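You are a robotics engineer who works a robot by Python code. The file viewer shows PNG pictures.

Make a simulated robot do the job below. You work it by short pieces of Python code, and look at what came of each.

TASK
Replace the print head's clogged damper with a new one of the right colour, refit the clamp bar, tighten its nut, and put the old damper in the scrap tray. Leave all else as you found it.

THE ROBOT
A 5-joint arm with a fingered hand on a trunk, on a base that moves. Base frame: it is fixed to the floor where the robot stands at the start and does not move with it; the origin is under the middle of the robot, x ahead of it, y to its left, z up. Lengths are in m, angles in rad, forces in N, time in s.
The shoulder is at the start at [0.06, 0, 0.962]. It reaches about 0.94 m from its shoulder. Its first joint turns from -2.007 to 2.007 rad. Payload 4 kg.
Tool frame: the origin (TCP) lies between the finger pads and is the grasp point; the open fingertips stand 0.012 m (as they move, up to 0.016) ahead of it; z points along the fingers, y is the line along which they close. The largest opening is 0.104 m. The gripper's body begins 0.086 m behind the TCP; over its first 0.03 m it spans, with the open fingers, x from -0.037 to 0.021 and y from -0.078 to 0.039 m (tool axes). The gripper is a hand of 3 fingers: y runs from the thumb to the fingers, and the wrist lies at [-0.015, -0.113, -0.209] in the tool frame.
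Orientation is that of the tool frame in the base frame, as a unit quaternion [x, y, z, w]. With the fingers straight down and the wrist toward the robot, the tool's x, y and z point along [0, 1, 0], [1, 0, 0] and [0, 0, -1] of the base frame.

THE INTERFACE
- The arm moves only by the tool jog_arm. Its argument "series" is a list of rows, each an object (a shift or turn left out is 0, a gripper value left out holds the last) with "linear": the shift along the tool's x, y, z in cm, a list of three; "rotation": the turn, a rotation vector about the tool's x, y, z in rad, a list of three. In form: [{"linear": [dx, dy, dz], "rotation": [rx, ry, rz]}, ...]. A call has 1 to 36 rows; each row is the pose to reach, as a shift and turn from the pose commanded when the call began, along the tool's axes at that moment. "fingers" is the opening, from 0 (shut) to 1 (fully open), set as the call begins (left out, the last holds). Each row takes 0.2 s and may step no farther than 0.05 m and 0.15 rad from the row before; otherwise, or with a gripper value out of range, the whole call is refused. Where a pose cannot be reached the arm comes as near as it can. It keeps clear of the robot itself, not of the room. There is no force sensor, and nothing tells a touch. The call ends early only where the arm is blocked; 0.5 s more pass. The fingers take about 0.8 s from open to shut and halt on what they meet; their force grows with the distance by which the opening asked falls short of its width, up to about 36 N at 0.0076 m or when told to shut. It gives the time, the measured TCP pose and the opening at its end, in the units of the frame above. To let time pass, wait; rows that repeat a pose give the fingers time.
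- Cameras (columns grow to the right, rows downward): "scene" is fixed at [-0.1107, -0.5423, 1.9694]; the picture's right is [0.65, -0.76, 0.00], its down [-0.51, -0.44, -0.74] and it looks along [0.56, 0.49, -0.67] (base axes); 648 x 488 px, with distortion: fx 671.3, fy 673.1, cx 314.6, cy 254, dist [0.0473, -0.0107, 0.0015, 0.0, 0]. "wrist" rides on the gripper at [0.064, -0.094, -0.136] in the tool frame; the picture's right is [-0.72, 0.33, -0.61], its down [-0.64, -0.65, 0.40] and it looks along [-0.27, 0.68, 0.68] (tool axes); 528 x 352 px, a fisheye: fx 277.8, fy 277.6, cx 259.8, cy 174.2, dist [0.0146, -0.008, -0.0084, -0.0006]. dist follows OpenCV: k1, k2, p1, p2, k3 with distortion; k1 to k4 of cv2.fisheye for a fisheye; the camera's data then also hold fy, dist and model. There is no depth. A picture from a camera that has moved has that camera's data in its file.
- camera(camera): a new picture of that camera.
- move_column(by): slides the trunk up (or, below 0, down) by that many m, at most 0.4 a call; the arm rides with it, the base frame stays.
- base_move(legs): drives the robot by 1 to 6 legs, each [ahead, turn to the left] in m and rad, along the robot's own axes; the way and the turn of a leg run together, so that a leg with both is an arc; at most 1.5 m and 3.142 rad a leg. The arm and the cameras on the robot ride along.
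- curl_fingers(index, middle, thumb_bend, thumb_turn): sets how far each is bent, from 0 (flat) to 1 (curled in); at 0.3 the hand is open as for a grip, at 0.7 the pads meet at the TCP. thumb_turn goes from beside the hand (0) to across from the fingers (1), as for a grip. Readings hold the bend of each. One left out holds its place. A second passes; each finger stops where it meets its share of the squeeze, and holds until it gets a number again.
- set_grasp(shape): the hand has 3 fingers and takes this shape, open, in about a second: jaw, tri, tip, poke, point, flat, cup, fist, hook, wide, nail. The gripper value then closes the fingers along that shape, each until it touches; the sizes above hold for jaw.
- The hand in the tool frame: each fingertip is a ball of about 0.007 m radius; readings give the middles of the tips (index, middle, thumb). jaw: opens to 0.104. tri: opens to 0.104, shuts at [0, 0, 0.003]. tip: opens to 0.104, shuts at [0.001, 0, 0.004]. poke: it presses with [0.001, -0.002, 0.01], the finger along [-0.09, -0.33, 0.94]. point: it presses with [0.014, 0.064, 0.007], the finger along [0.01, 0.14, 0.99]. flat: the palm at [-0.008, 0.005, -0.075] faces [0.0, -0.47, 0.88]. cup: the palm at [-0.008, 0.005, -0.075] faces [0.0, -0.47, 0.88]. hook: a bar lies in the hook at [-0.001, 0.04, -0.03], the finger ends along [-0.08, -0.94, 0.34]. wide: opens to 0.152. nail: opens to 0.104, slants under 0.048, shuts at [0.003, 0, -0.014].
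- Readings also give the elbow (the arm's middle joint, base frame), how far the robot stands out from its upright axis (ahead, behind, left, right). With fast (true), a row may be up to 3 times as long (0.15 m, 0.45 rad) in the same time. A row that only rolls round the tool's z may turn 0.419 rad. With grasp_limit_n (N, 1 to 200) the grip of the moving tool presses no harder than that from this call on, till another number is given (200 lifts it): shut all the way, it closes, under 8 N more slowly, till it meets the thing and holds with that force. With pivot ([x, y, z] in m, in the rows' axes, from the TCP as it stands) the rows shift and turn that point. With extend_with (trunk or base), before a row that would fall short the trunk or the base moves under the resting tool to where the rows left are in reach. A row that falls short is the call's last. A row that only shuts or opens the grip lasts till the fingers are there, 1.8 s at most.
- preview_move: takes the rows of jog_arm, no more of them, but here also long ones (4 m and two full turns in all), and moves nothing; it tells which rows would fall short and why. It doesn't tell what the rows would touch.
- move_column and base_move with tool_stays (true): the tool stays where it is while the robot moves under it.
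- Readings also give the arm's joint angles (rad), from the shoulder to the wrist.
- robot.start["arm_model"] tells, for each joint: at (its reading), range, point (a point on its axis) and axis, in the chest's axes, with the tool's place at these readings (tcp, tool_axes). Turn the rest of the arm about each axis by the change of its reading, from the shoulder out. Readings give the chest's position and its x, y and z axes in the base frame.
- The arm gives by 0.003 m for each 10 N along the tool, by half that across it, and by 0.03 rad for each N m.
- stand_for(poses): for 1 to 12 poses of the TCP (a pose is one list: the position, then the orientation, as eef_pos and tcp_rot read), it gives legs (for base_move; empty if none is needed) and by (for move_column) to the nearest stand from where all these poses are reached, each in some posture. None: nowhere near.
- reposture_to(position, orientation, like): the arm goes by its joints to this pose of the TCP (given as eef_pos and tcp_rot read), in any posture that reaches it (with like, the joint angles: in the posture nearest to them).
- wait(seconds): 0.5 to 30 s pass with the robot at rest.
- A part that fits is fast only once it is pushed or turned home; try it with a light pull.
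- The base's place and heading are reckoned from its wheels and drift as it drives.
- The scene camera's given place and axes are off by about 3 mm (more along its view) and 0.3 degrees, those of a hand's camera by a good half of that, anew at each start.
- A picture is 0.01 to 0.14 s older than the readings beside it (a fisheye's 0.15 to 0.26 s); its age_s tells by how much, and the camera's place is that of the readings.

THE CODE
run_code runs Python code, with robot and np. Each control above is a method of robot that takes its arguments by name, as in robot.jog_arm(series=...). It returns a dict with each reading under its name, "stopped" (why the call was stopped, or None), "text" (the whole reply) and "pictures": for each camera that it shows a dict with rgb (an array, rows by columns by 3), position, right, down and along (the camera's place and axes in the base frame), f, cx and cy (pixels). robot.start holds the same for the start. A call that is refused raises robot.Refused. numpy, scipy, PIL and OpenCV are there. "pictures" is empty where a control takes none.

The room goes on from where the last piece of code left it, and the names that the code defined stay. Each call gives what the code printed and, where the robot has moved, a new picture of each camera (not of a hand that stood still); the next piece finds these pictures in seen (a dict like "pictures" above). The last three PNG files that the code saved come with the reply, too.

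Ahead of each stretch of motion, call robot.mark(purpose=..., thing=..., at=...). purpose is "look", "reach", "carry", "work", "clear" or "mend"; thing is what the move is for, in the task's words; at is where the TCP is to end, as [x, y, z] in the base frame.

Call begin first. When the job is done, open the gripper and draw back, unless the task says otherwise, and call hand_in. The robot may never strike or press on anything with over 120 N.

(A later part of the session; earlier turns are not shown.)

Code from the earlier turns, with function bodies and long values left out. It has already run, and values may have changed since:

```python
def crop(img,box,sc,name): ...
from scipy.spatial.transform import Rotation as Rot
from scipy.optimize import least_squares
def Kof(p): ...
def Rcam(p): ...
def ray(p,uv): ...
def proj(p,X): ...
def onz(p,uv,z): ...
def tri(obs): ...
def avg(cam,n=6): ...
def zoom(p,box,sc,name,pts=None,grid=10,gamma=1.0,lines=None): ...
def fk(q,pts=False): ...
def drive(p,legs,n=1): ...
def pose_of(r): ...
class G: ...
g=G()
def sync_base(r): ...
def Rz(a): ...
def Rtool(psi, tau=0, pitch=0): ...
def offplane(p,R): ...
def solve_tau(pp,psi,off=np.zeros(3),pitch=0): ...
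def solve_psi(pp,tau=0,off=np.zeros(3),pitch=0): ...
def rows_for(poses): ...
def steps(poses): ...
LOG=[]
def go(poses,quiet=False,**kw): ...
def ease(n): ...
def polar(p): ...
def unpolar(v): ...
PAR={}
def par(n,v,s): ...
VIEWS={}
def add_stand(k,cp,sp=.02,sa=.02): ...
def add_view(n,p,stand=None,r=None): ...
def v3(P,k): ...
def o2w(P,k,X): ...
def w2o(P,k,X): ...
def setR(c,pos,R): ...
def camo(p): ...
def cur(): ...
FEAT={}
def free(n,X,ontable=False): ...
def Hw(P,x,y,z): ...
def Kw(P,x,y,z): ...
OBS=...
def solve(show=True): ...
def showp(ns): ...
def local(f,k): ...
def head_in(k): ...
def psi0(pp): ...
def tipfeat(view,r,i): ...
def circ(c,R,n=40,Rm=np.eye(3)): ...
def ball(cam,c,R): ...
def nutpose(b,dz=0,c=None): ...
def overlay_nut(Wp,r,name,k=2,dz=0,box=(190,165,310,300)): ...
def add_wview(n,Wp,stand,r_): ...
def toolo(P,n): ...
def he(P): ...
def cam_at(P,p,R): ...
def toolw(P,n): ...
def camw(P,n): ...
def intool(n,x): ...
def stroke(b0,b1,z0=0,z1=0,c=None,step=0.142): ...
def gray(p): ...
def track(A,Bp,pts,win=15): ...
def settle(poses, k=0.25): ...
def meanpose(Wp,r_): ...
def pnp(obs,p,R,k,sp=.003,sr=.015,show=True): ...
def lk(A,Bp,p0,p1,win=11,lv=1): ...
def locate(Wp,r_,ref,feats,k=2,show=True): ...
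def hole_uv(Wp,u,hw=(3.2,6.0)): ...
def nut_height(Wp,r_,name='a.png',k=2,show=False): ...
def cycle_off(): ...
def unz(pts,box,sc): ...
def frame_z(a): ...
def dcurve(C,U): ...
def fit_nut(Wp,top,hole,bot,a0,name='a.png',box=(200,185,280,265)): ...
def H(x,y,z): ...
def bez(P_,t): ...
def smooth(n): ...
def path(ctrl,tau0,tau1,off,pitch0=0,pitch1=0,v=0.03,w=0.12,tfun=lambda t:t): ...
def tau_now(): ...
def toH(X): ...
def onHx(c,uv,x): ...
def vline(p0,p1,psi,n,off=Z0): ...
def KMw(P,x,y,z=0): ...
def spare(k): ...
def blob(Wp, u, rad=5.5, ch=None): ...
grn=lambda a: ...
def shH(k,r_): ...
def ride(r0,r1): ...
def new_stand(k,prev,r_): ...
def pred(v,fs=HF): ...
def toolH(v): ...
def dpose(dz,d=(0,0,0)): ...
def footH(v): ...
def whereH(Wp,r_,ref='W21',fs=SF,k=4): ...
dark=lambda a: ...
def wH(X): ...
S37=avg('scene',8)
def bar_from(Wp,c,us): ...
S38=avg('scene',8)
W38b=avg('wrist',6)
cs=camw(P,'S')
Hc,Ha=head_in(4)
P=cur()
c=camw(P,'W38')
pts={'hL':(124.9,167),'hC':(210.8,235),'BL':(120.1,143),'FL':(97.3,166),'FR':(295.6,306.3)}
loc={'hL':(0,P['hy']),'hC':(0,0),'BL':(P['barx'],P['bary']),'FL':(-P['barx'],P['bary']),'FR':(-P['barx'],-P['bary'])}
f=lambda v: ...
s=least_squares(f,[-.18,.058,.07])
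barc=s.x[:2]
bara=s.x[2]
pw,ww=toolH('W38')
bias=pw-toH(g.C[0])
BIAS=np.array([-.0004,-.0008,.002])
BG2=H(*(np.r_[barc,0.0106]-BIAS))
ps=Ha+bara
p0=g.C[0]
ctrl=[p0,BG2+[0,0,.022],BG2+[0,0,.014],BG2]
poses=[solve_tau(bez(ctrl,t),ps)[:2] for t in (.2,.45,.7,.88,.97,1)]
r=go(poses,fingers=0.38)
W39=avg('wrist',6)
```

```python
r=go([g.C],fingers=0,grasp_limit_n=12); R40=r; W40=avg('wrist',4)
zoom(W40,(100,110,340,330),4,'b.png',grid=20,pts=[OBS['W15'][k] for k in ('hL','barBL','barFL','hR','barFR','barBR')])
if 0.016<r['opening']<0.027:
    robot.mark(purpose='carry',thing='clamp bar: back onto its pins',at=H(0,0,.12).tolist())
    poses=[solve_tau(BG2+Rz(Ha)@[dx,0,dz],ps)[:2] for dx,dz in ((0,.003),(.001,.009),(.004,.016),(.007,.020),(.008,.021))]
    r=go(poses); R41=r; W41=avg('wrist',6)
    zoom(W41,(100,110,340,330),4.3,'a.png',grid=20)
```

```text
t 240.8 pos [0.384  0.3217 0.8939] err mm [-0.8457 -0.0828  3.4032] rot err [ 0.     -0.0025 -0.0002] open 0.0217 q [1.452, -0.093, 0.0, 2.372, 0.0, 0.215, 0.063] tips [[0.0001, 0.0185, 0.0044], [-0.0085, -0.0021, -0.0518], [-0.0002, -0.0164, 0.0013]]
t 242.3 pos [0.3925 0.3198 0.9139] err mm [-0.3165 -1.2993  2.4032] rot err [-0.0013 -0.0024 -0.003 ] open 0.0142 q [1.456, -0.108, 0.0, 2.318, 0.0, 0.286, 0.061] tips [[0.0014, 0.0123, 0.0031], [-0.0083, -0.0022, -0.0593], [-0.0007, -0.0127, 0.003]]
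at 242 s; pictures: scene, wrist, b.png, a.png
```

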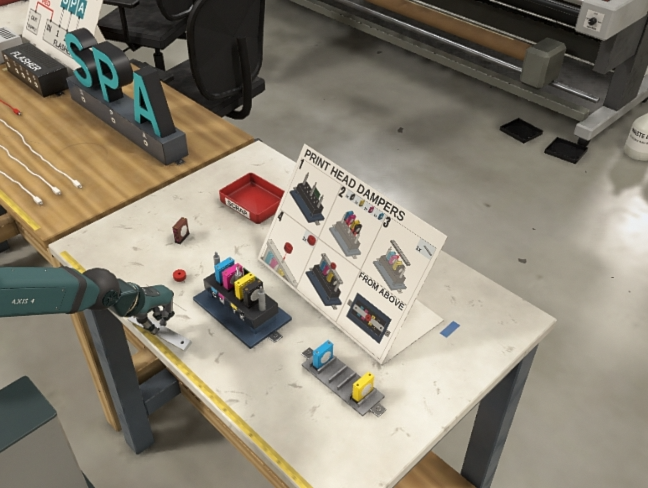

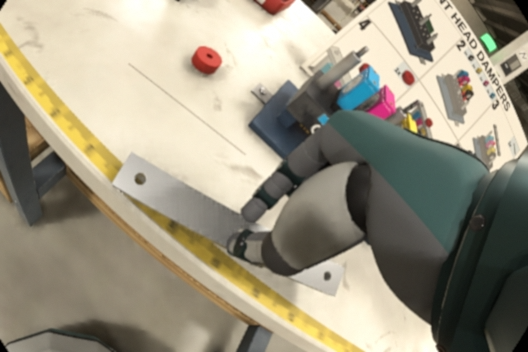

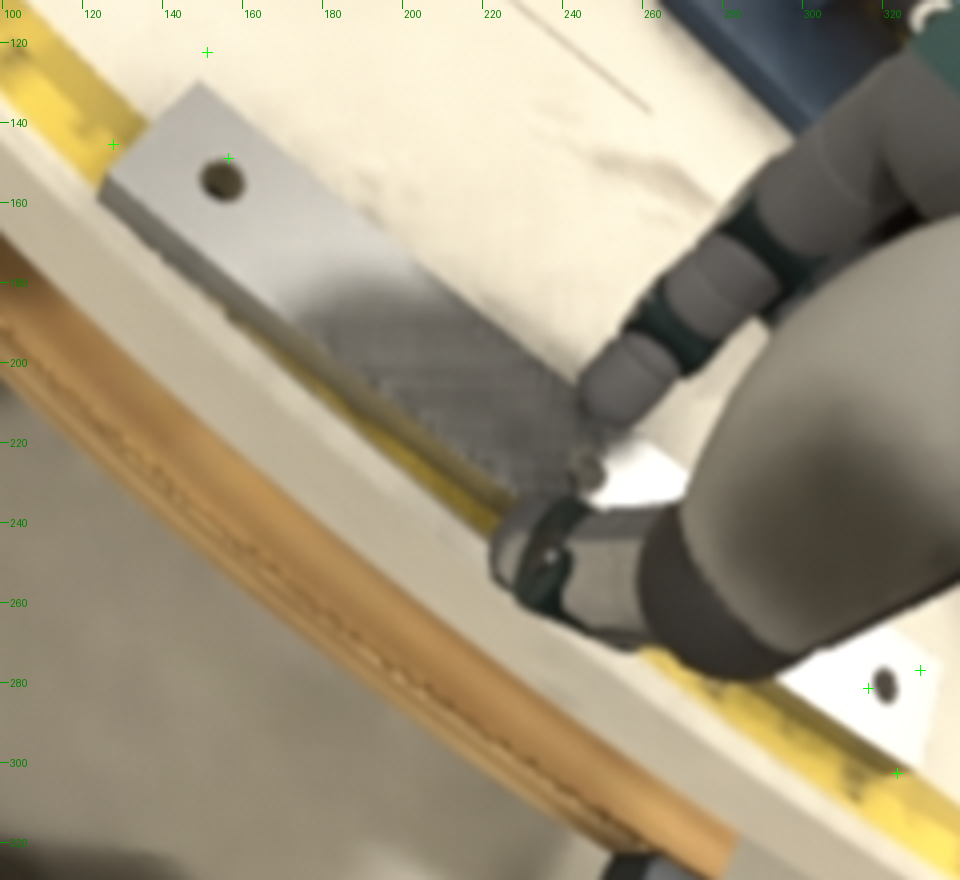

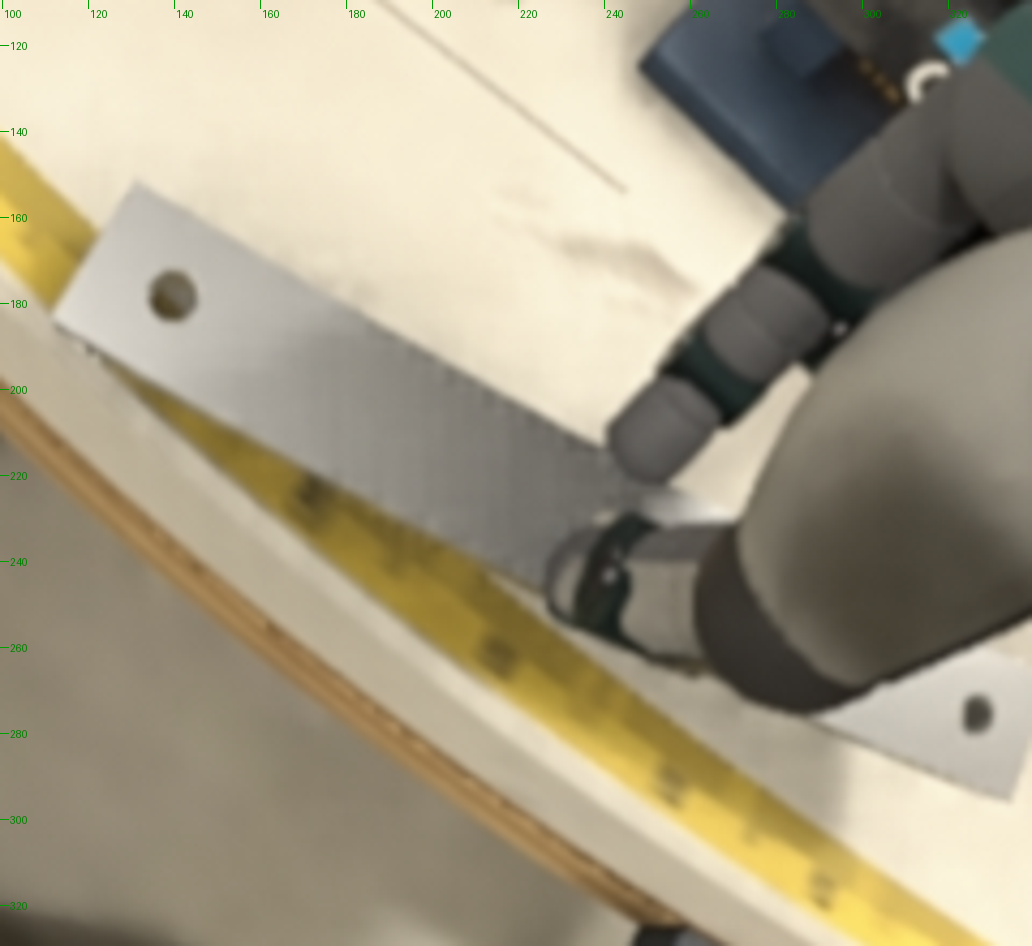

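```python
W41b=avg('wrist',6); S41=avg('scene',8)
zoom(S41,(120,290,205,365),12,'a.png'); zoom(W41b,(100,130,360,320),4,'b.png',grid=20)
P=cur(); add_wview('W41',W41b,4,R41); P=cur(); c=camw(P,'W41'); cs=camw(P,'S')
pts={'hL':(139.7,178.2),'hR':(326.7,275.5),'BL':(131.3,151.2),'FL':(111.3,183),'FR':(334.5,295.5)}
loc={'hL':(0,P['hy']),'hC':(0,0),'hR':(0,-P['hy']),'BL':(P['barx'],P['bary']),'FL':(-P['barx'],P['bary']),'FR':(-P['barx'],-P['bary']),'BR':(P['barx'],-P['bary'])}
def barX(v,k,z=0): return v[:3]+Rot.from_rotvec(v[3:]).as_matrix()@[*loc[k],z]
f=lambda v:np.concatenate([proj(c,Hw(P,*barX(v,k)))-pts[k] for k in pts])
s=least_squares(f,[-.17,.06,.02,0,-.3,.07]); print(s.x,np.degrees(s.x[3:]),np.round(s.fun,1))
for k in ('FL','BL','FR','BR'): print(k,barX(s.x,k),barX(s.x,k,-.009),proj(cs,Hw(P,*barX(s.x,k))))
print(toolH('W41'))
```

```text
[-0.1757  0.0582  0.0265 -0.0821 -0.3062  0.1943] [ -4.7023 -17.5445  11.1334] [ 0.1 -0.2 -0.1  0.  -0.1  0.   0.   0.1  0.  -0. ]
FL [-0.2024  0.1415  0.0134] [-0.1996  0.1411  0.0049] [125.952  318.5771]
BL [-0.1802  0.1463  0.0203] [-0.1775  0.1458  0.0117] [133.0102 309.9095]
FR [-0.1712 -0.03    0.0326] [-0.1685 -0.0304  0.0241] [184.3338 349.0602]
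BR [-0.1491 -0.0252  0.0395] [-0.1464 -0.0256  0.031 ] [191.4047 339.6311]
(array([-0.1719,  0.0602,  0.0323]), array([-0.0013,  0.0369, -0.0663]))
at 242 s; pictures: a.png, b.png
```

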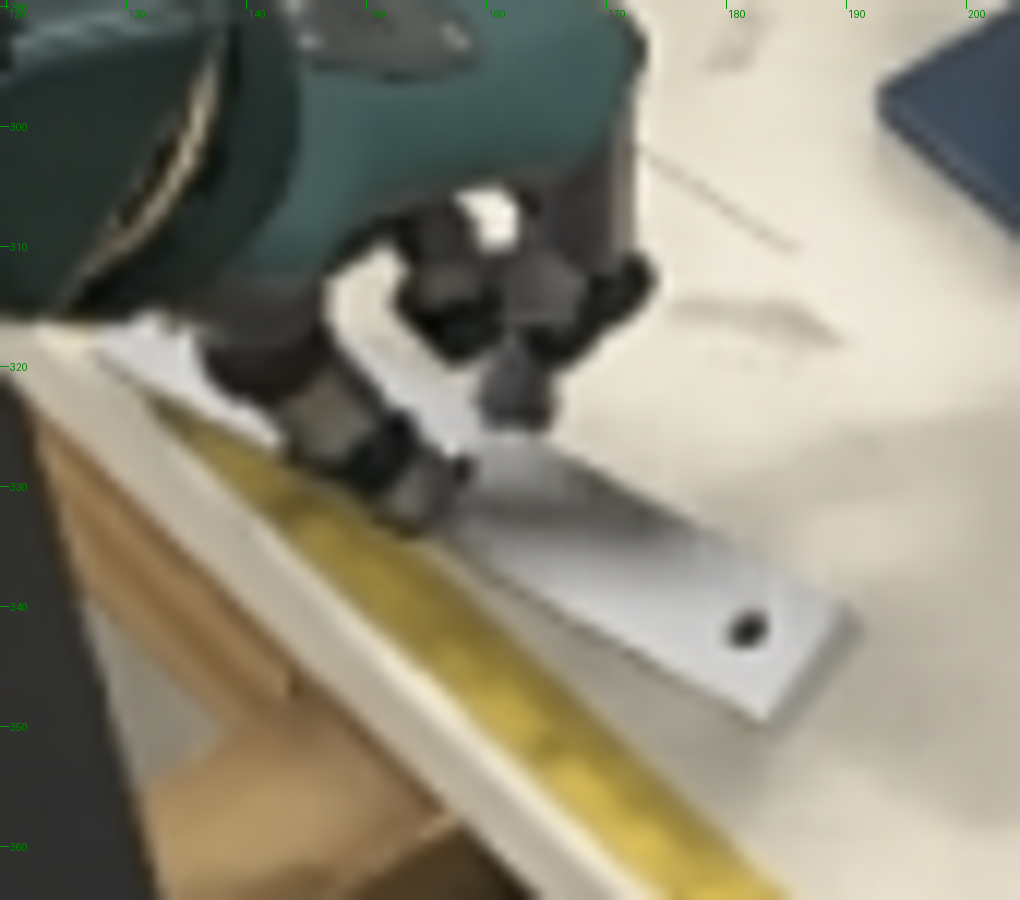

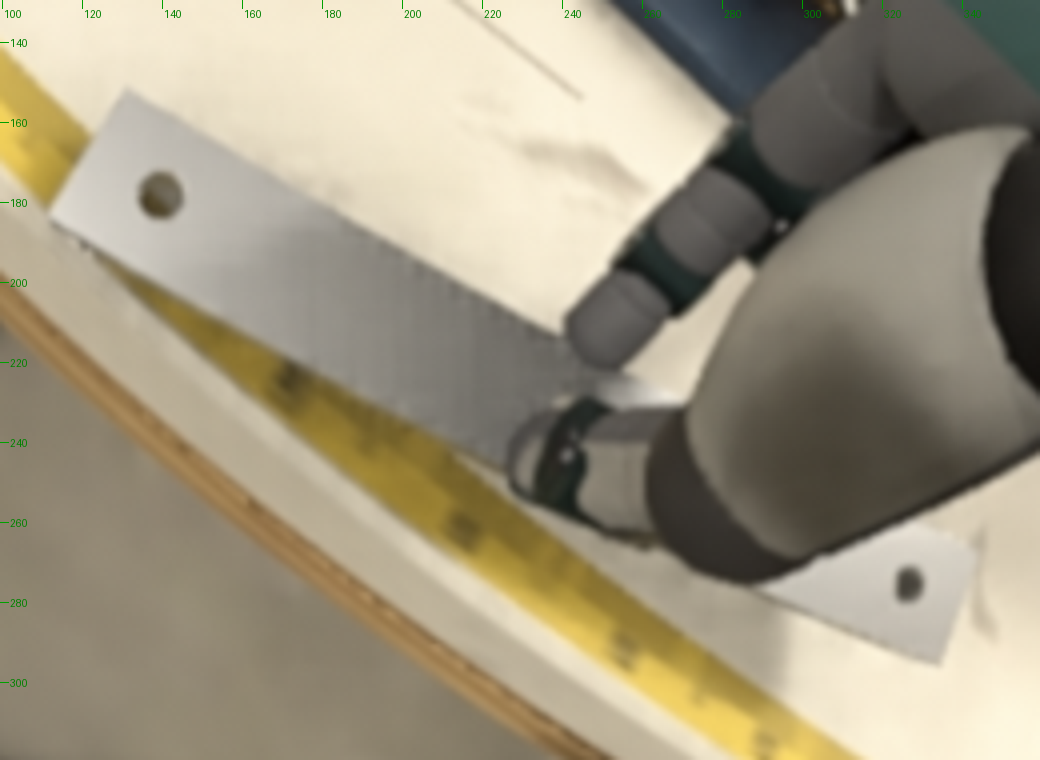

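```python
robot.mark(purpose='mend',thing='clamp bar: lay it down to grip anew',at=H(-.142,.052,.016).tolist())
p0=g.C[0]; t0=tau_now()[0]; p1=H(*(np.array([-.142,.052,.0168])-BIAS))
poses=[solve_psi(bez([p0,p0+(p1-p0)*[.75,.75,0],p1+[0,0,.006],p1],t),t0+(np.radians(4.9)-t0)*min(1,1.4*t))[:2] for t in (.06,.18,.34,.52,.7,.85,.95,1)]
print(steps(poses))
r=go(poses); R42=r; W42=avg('wrist',6); S42=avg('scene',4)
zoom(W42,(100,110,360,330),4,'a.png',grid=20); zoom(S42,(130,285,225,370),10,'b.png')
```

```text
(np.float64(0.00793975557243868), 0.025258483648758913)
t 244.0 pos [0.4212 0.31   0.8985] err mm [-1.4413 -0.2376  1.8032] rot err [ 0.001   0.0007 -0.0047] open 0.0148 q [1.485, -0.003, 0.0, 2.258, 0.0, 0.236, 0.145] tips [[0.0009, 0.0134, 0.003], [-0.0083, -0.0022, -0.0593], [0.0001, -0.0126, 0.0036]]
at 244 s; pictures: scene, wrist, a.png, b.png
```

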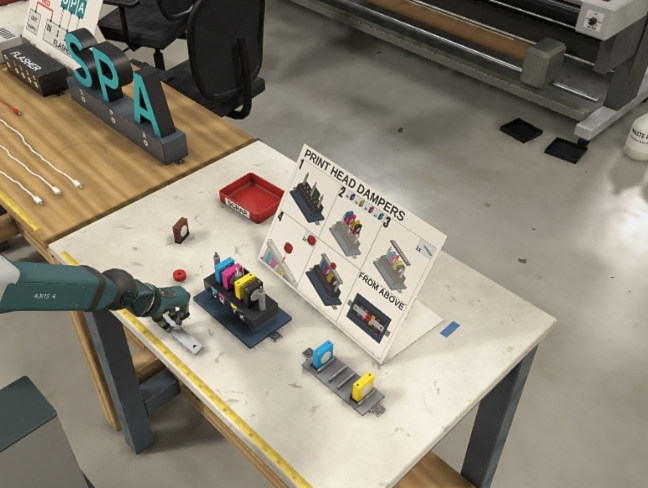

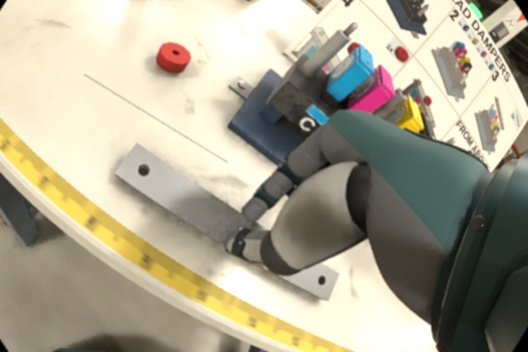

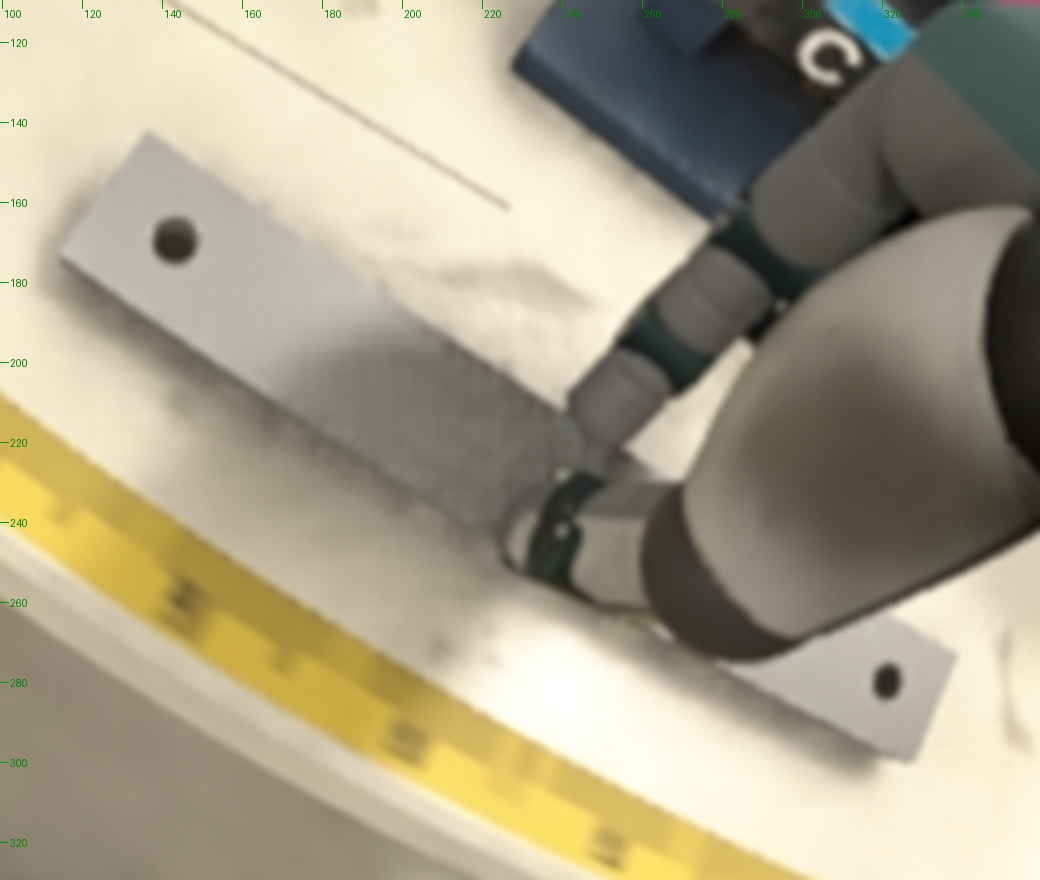

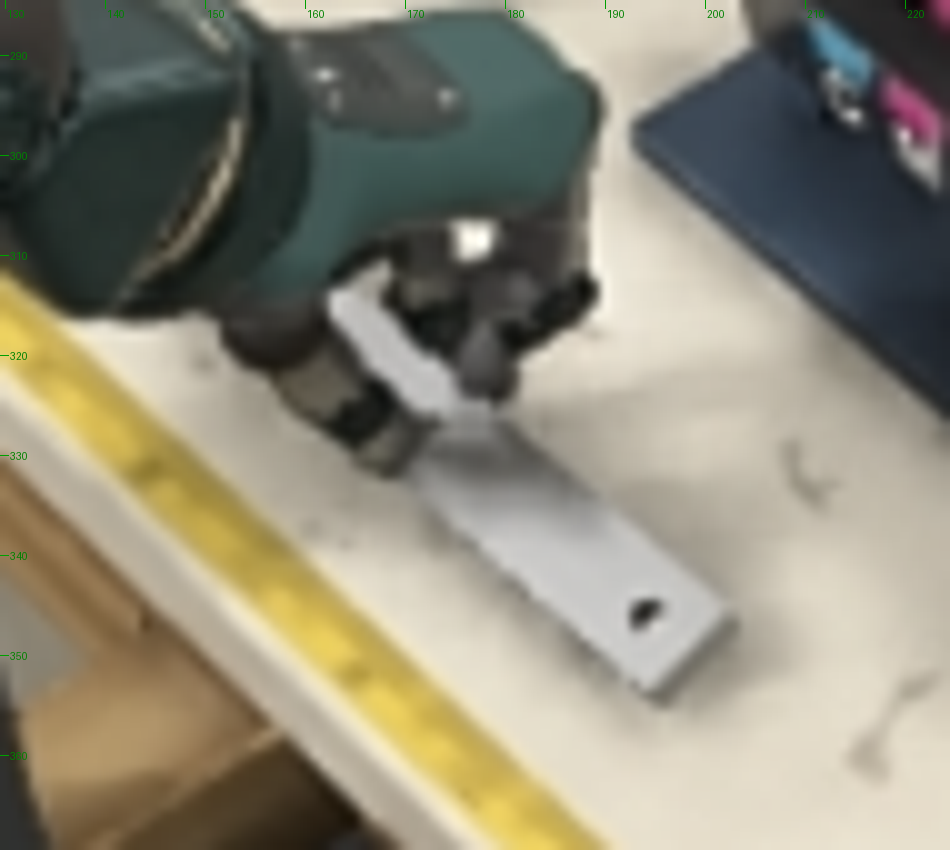

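```python
r=robot.set_grasp(shape='nail'); g.r=r; print(r['text']); R43=r; W43=avg('wrist',6); S43=avg('scene',4)
zoom(W43,(100,100,360,330),4,'a.png',grid=20)
add_wview('W43',W43,4,R43); pred('W43',['plFL','plBL','tabL','scr1','scr2','dCf','cBL','pinL'])
zoom(W43,(70,10,380,170),3.4,'b.png',grid=20)
```

```text
time_s: 244.9
eef_pos: [0.4212, 0.3099, 0.8984]
tcp_rot: [0.746, 0.664, 0.032, -0.029]
opening: 0.0975
shape: nail
bend: [0.31, 0.94, 0.33, 0.98]
fingertips: [[0.0001, 0.0569, 0.0031], [-0.0092, -0.0046, -0.0479], [-0.0002, -0.0548, 0.0029]]
joint angles: [1.485, -0.003, 0.0, 2.258, 0.0, 0.237, 0.145]
elbow: [0.0076, 0.2863, 1.3001]
trunk travel left (down, up): [-0.475, 0.515]
robot x, y, heading: [-0.0332, 0.231, 1.488]
stands out: [0.286, 0.286, 0.326, 0.514]
chest position: [-0.0346, 0.2294, 0.962]
chest axes: [[0.0852, 0.9964, 0.0], [-0.9964, 0.0852, 0.0], [0.0, 0.0, 1.0]]
{'plFL': [229.0, 120.7], 'plBL': [269.0, 67.0], 'tabL': [241.1, 82.7], 'scr1': [84.2, 70.8], 'scr2': [226.8, 159.1], 'dCf': [367.2, 60.8], 'cBL': [360.2, 41.4], 'pinL': [354.8, 21.6]}
at 245 s; pictures: scene, wrist, a.png, b.png
```

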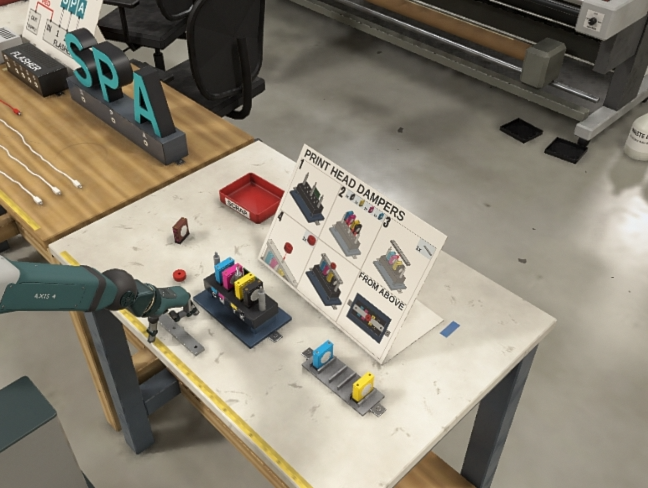

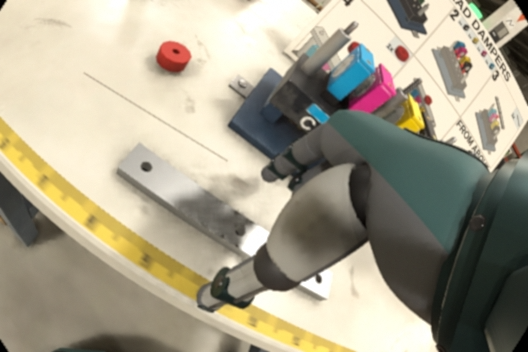

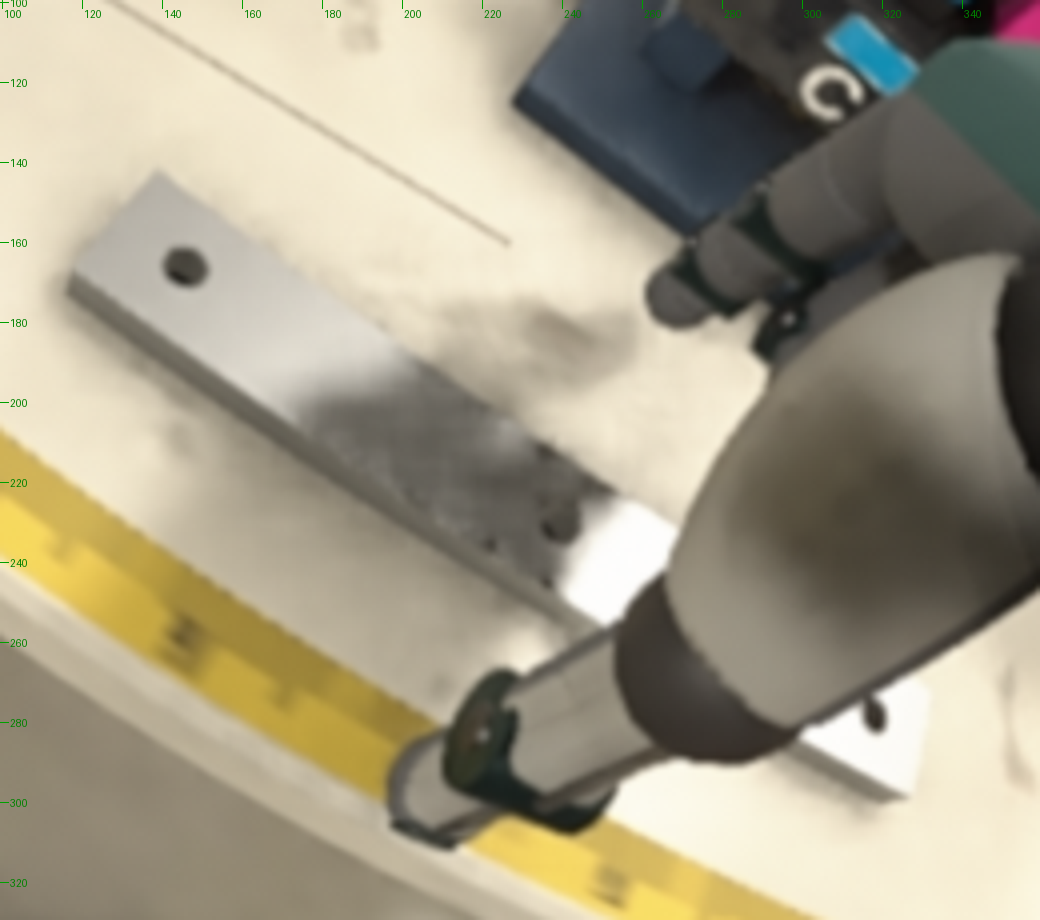

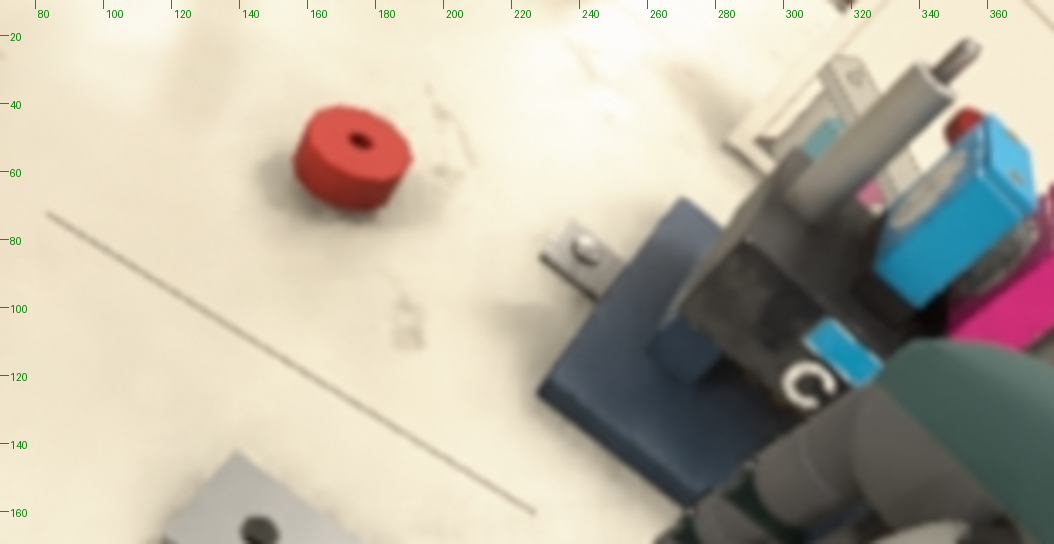

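```python
OBS['W43']=dict(plFL=(229,121.5),plBL=(270,67.5),tabL=(241.8,83),scr1=(83.3,72),scr2=(227,160.3),dCf=(368.2,62.3),cBL=(361,43),nutT=(175.6,50.9))
OBS['W38']['nutT']=(200.7,47.6); OBS['W13']['nutT']=(14,169.7)
free('nutT',Hw(cur(),-.041,.174,.0165))
solve(False); Hc,Ha=head_in(4); ZT=Hc[2]; P=cur(); c=camw(P,'W43'); print('nut top',wH(FEAT['nutT'](P)))
def fit_flat(c,pts,x0):
    f=lambda v:np.concatenate([proj(c,Hw(P,*(np.array([v[0],v[1],P['bart']])+Rz(v[2])@[*loc[k],0])))-pts[k] for k in pts])
    s=least_squares(f,x0); print(s.x,np.degrees(s.x[2]),np.round(s.fun,1)); return s.x[:2],s.x[2]
barc,bara=fit_flat(c,{'hL':(145.7,166.1),'hC':(239.7,230),'hR':(318.2,278.2),'BL':(139,141.3),'FL':(116.8,166.3),'FR':(327.3,299)},[-.145,.05,.07])
pw,ww=toolH('W43'); print('tool-cmd',pw-toH(g.C[0]),ww,Rot.from_matrix(Rtool(Ha).T@g.C[1]).as_rotvec())
print('tilt',np.degrees(solve_tau(H(*barc,.01),Ha+bara)[2]))
```

```text
nut top [-0.0392  0.1757  0.0159]
[-0.1423  0.0538  0.0182] 1.0446234562140349 [-0.6 -0.5  0.4  0.4  0.7  0.4 -0.7 -0.   0.1 -0.6  0.9 -0. ]
tool-cmd [-0.0001  0.0004  0.0022] [-0.0006  0.0863  0.0293] [-0.0011  0.0855  0.0261]
tilt 3.196915428007639
at 245 s; pictures: none, as the robot has not moved
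```

```python
BIAS=np.array([-.0002,0,.002]); ps=Ha+bara
def barpose(z,dy=0): return solve_tau(H(*(np.r_[barc,z]+[0,dy,0]-BIAS)),ps)[:2]
robot.mark(purpose='mend',thing='clamp bar: grip anew',at=barpose(.006)[0].tolist())
q1=barpose(.0145); 
poses=[(g.C[0]+(q1[0]-g.C[0])*t,g.C[1]@Rot.from_rotvec(t*Rot.from_matrix(g.C[1].T@q1[1]).as_rotvec()).as_matrix()) for t in (.2,.5,.8,1)]
r=go(poses,fingers=0.35); R44=r; W44=avg('wrist',6); S44=avg('scene',4); print(r['text'])
zoom(W44,(190,170,310,290),7,'a.png'); zoom(S44,(145,290,215,360),12,'b.png')
```

```text
t 246.2 pos [0.4227 0.3101 0.897 ] err mm [ 0.6995 -0.911   2.5906] rot err [ 0.0025  0.0061 -0.0021] open 0.0468 q [1.48, 0.003, 0.0, 2.251, 0.0, 0.244, 0.094] tips [[0.0014, 0.0294, -0.0112], [-0.0093, -0.0025, -0.0468], [0.0015, -0.0259, -0.0149]]
time_s: 246.2
eef_pos: [0.4227, 0.3101, 0.897]
tcp_rot: [0.731, 0.682, 0.019, -0.022]
opening: 0.0468
shape: nail
bend: [0.61, 0.93, 0.43, 1.0]
fingertips: [[0.0014, 0.0294, -0.0112], [-0.0093, -0.0025, -0.0468], [0.0015, -0.0259, -0.0149]]
joint angles: [1.48, 0.003, 0.0, 2.251, 0.0, 0.244, 0.094]
elbow: [0.0128, 0.2885, 1.3018]
joints allow a turn about the tool's z of: [0.0, 0.0]
trunk travel left (down, up): [-0.475, 0.515]
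robot x, y, heading: [-0.0332, 0.231, 1.488]
stands out: [0.286, 0.286, 0.326, 0.514]
chest position: [-0.0346, 0.2293, 0.962]
chest axes: [[0.0852, 0.9964, 0.0], [-0.9964, 0.0852, -0.0001], [-0.0001, 0.0, 1.0]]
at 246 s; pictures: scene, wrist, a.png, b.png
```

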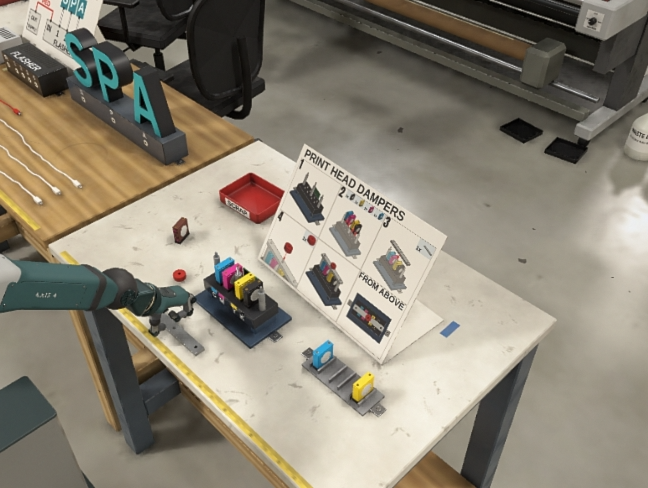

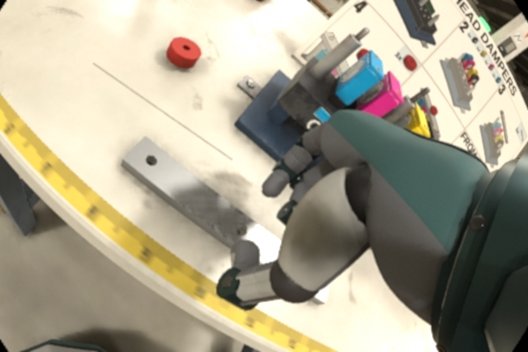

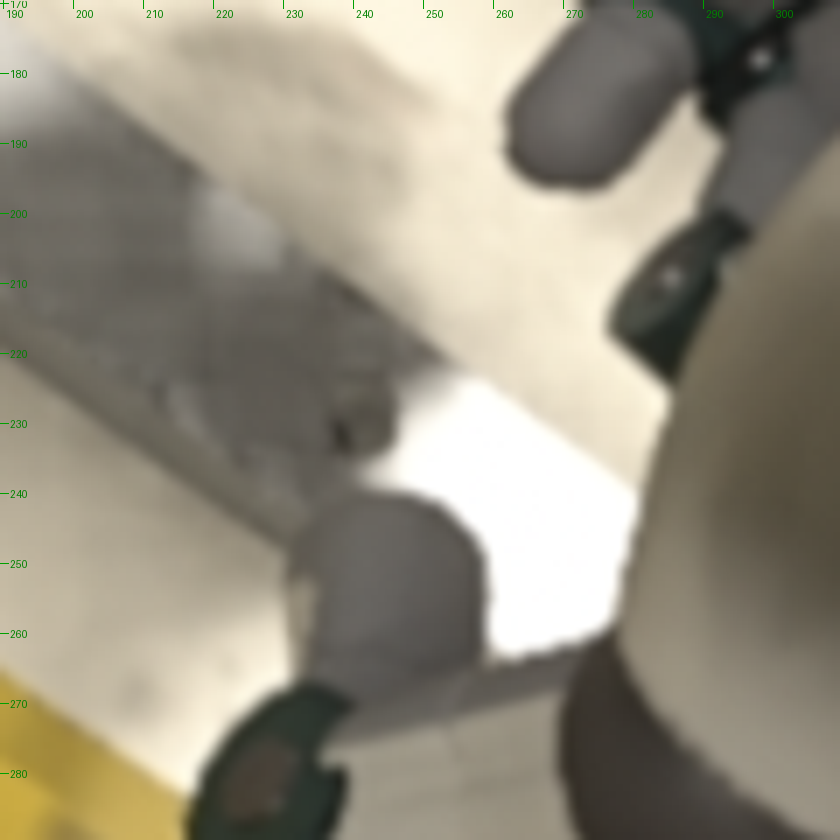

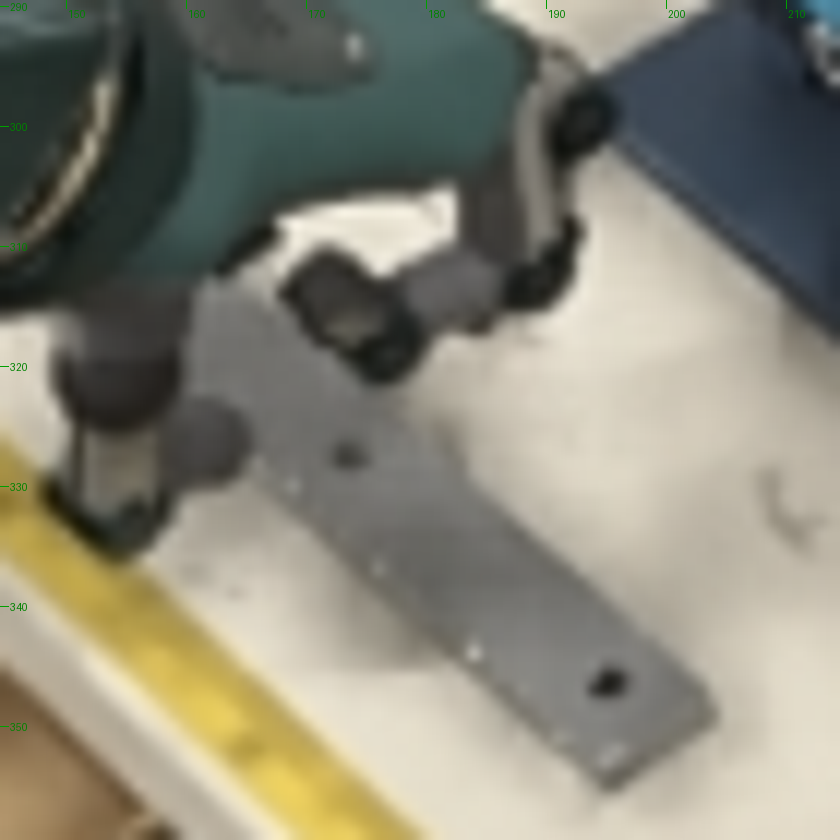

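```python
add_wview('W44',W44,4,R44); P=cur(); c=camw(P,'W44'); cs=camw(P,'S'); p,R=toolw(P,'W44')
for n,a,b in (('midDIP',(176.3,318.7),(286,211)),('thumbtip',(161.3,326.3),(245,253)),('thumbIP',(154,332),(229,285))):
    X,e=tri([(cs,a),(c,b)]); print(n,R.T@(X-p),e)
W44b=avg('wrist',3); print(track(W44,W44b,[(245,243),(263,190)],15))
poses=[barpose(z) for z in (.010,.004,.000,-.002)]
r=go(poses); R45=r; W45=avg('wrist',6); S45=avg('scene',4)
zoom(W45,(190,160,320,310),6,'a.png'); zoom(S45,(145,290,215,360),12,'b.png')
```

```text
midDIP [-0.0078  0.0063 -0.0249] [array([ 0.4, -0.9]), array([-1.3,  3.1])]
thumbtip [ 0.0019 -0.0267 -0.0163] [array([ 0.1, -0.1]), array([-0.3,  0.5])]
thumbIP [ 0.0014 -0.0459 -0.0136] [array([-0.,  0.]), array([ 0.1, -0.1])]
[[244.9838 242.997 ]
 [263.0066 189.9952]]
t 247.5 pos [0.4231 0.3104 0.8797] err mm [ 1.0995 -0.611   1.7906] rot err [ 0.0025  0.0062 -0.0049] open 0.036 q [1.48, 0.038, 0.0, 2.272, 0.0, 0.188, 0.096] tips [[0.0027, 0.0246, -0.0141], [-0.0093, -0.0025, -0.0468], [0.0015, -0.0259, -0.0149]]
at 248 s; pictures: scene, wrist, a.png, b.png
```

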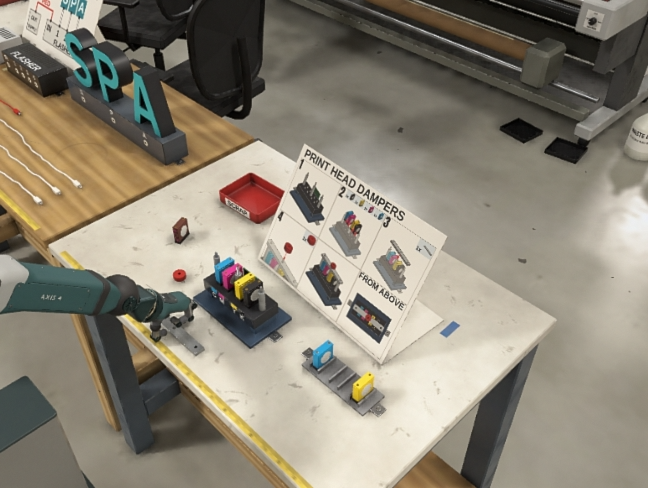

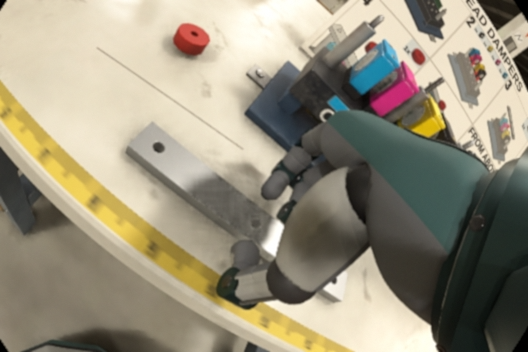

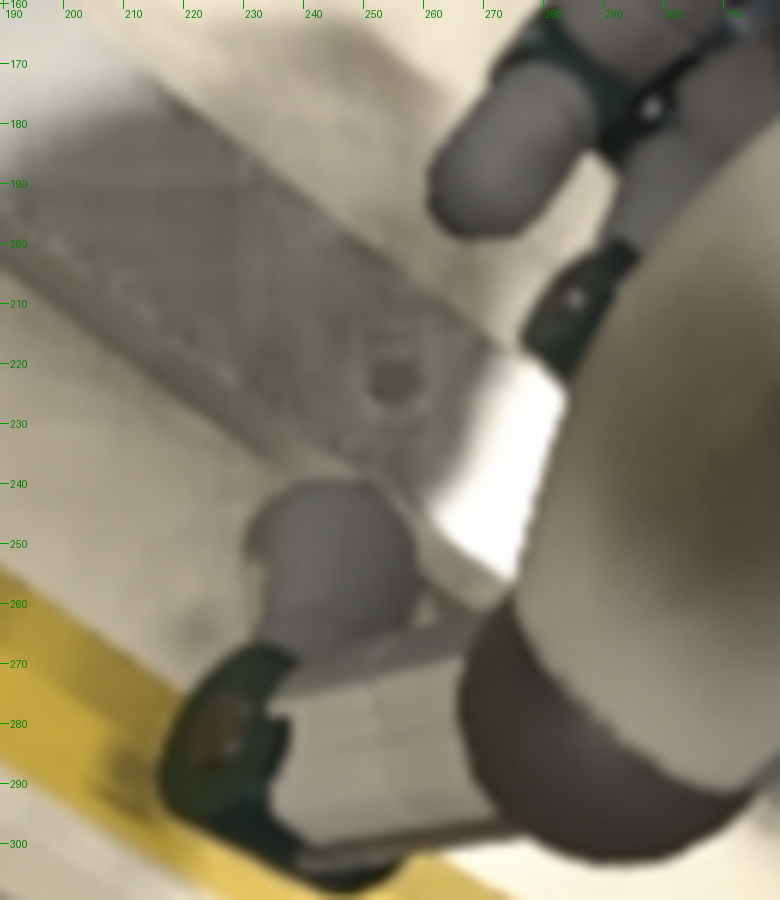

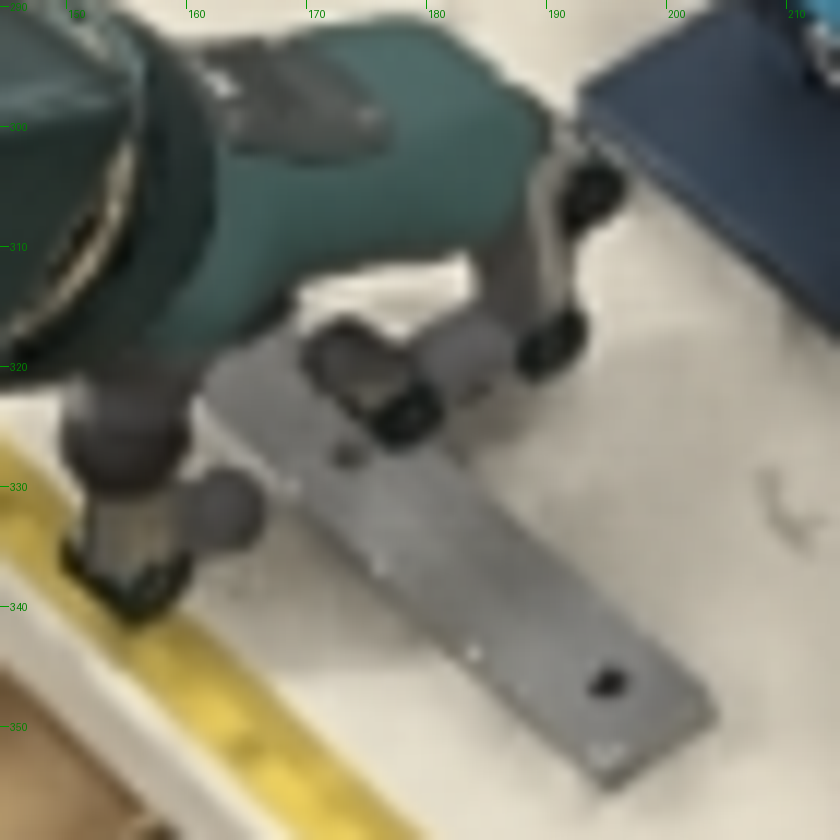

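```python
poses=[barpose(z) for z in (-.005,-.0075,-.0088,-.009)]
r=go(poses); R46=r; W46=avg('wrist',6); S46=avg('scene',4)
add_wview('W46',W46,4,R46); P=cur()
fs=['plFL','plBL','tabL','scr1','scr2','dCf','cBL','nutT']; p,R=whereH(W46,R46,'W43',fs); print(p,Rot.from_matrix(Rtool(0).T@R).as_rotvec(),[p+R@np.array(t) for t in r['fingertips']])
zoom(W46,(190,160,320,310),6,'a.png'); zoom(S46,(145,290,215,360),12,'b.png')
```

```text
t 248.4 pos [0.4219 0.3101 0.8732] err mm [-0.1005 -0.911   2.2906] rot err [ 0.0025  0.0062 -0.0049] open 0.036 q [1.48, 0.051, 0.0, 2.279, 0.0, 0.169, 0.096] tips [[0.0027, 0.0246, -0.0141], [-0.0093, -0.0025, -0.0468], [0.0015, -0.0259, -0.0149]]
pnp corr mm [-0.5599  0.5352  1.0612] rad [ 0.0017  0.0012 -0.    ] median px 0.55 {'dCf': [11.0, 11.5], 'cBL': [4.4, 21.4]}
[-0.1427  0.0544 -0.0076] [ 0.008   0.0587 -0.0138] [array([-0.118 ,  0.0566,  0.0064]), array([-0.1446,  0.0423,  0.0386]), array([-0.1684,  0.0546,  0.0075])]
at 248 s; pictures: scene, wrist, a.png, b.png
```

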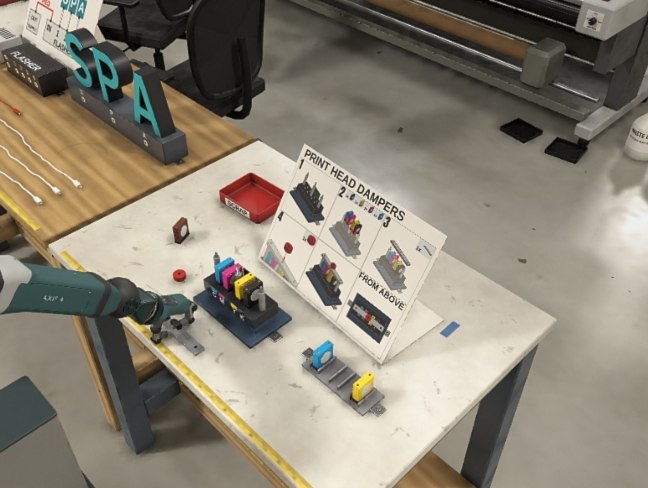

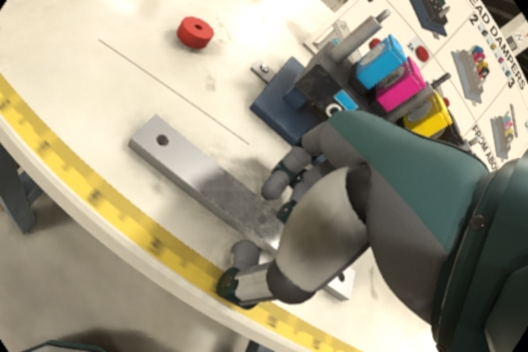

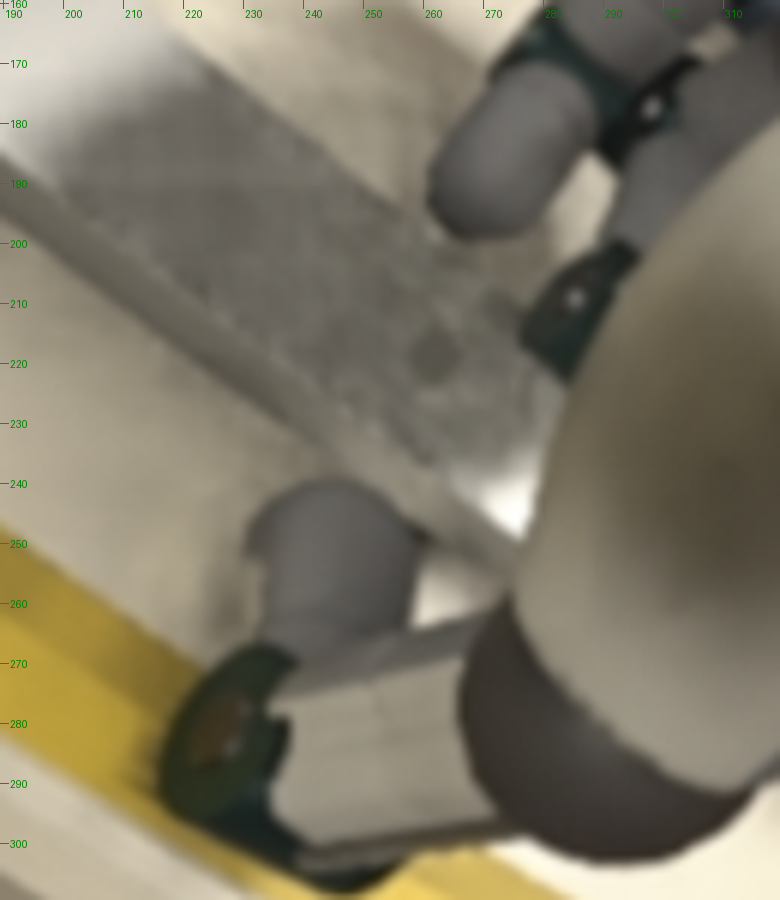

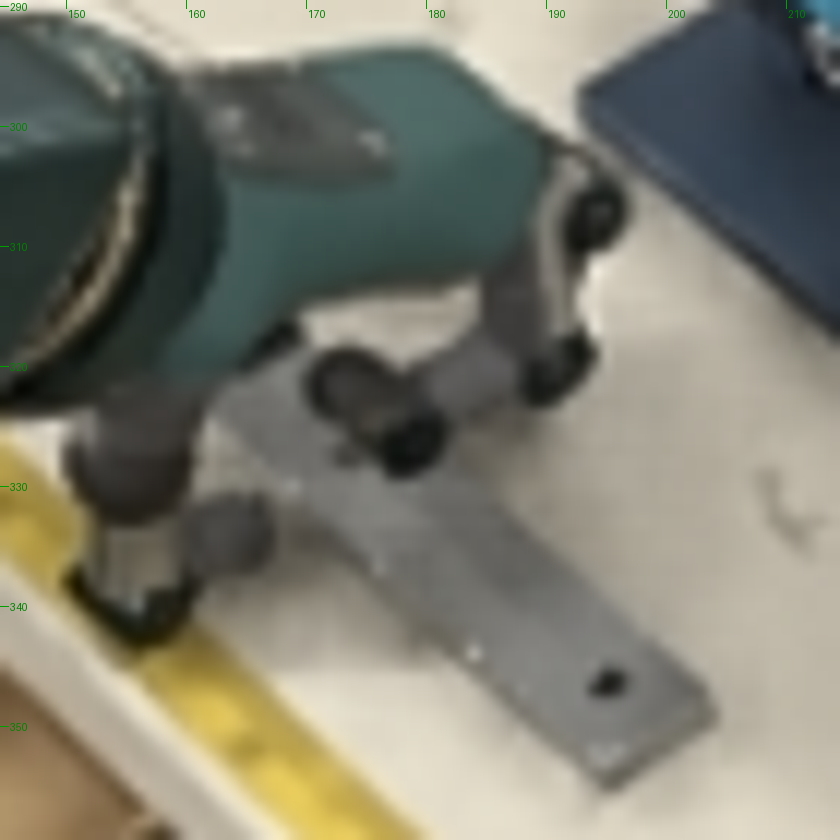

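```python
r=go([barpose(-.0105,-.0005),barpose(-.011,-.0005)]); R47=r
r=go([g.C],fingers=0,grasp_limit_n=7); R48=r; W48=avg('wrist',6); S48=avg('scene',4)
p,R=whereH(W48,R48,'W43',fs[:5]+['nutT']); print(p,Rot.from_matrix(Rtool(0).T@R).as_rotvec(),[p+R@np.array(t) for t in r['fingertips']])
zoom(W48,(110,100,370,320),4,'a.png',grid=20); zoom(S48,(145,290,215,360),12,'b.png')
```

```text
t 249.4 pos [0.4214 0.3097 0.8729] err mm [-0.5579 -0.8128  3.9906] rot err [ 0.0002  0.0006 -0.005 ] open 0.0364 q [1.482, 0.049, 0.0, 2.285, 0.0, 0.162, 0.094] tips [[0.0027, 0.0246, -0.0141], [-0.0093, -0.0025, -0.0468], [0.0015, -0.0259, -0.0149]]
t 250.1 pos [0.4217 0.3099 0.8717] err mm [-0.2579 -0.6128  2.7906] rot err [ 0.0017  0.0019 -0.005 ] open 0.0256 q [1.482, 0.051, 0.0, 2.285, 0.0, 0.161, 0.094] tips [[0.002, 0.0175, -0.0138], [-0.0093, -0.0025, -0.0468], [0.0017, -0.0213, -0.0149]]
pnp corr mm [0.3428 0.1939 0.682 ] rad [-0.     -0.0031  0.003 ] median px 0.33 {'scr1': [-2.3, -2.2]}
[-0.1417  0.053  -0.0089] [-0.0007  0.0573 -0.0165] [array([-0.1242,  0.0545,  0.005 ]), array([-0.144 ,  0.041 ,  0.0373]), array([-0.163 ,  0.0535,  0.0061])]
at 250 s; pictures: scene, wrist, a.png, b.png
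```

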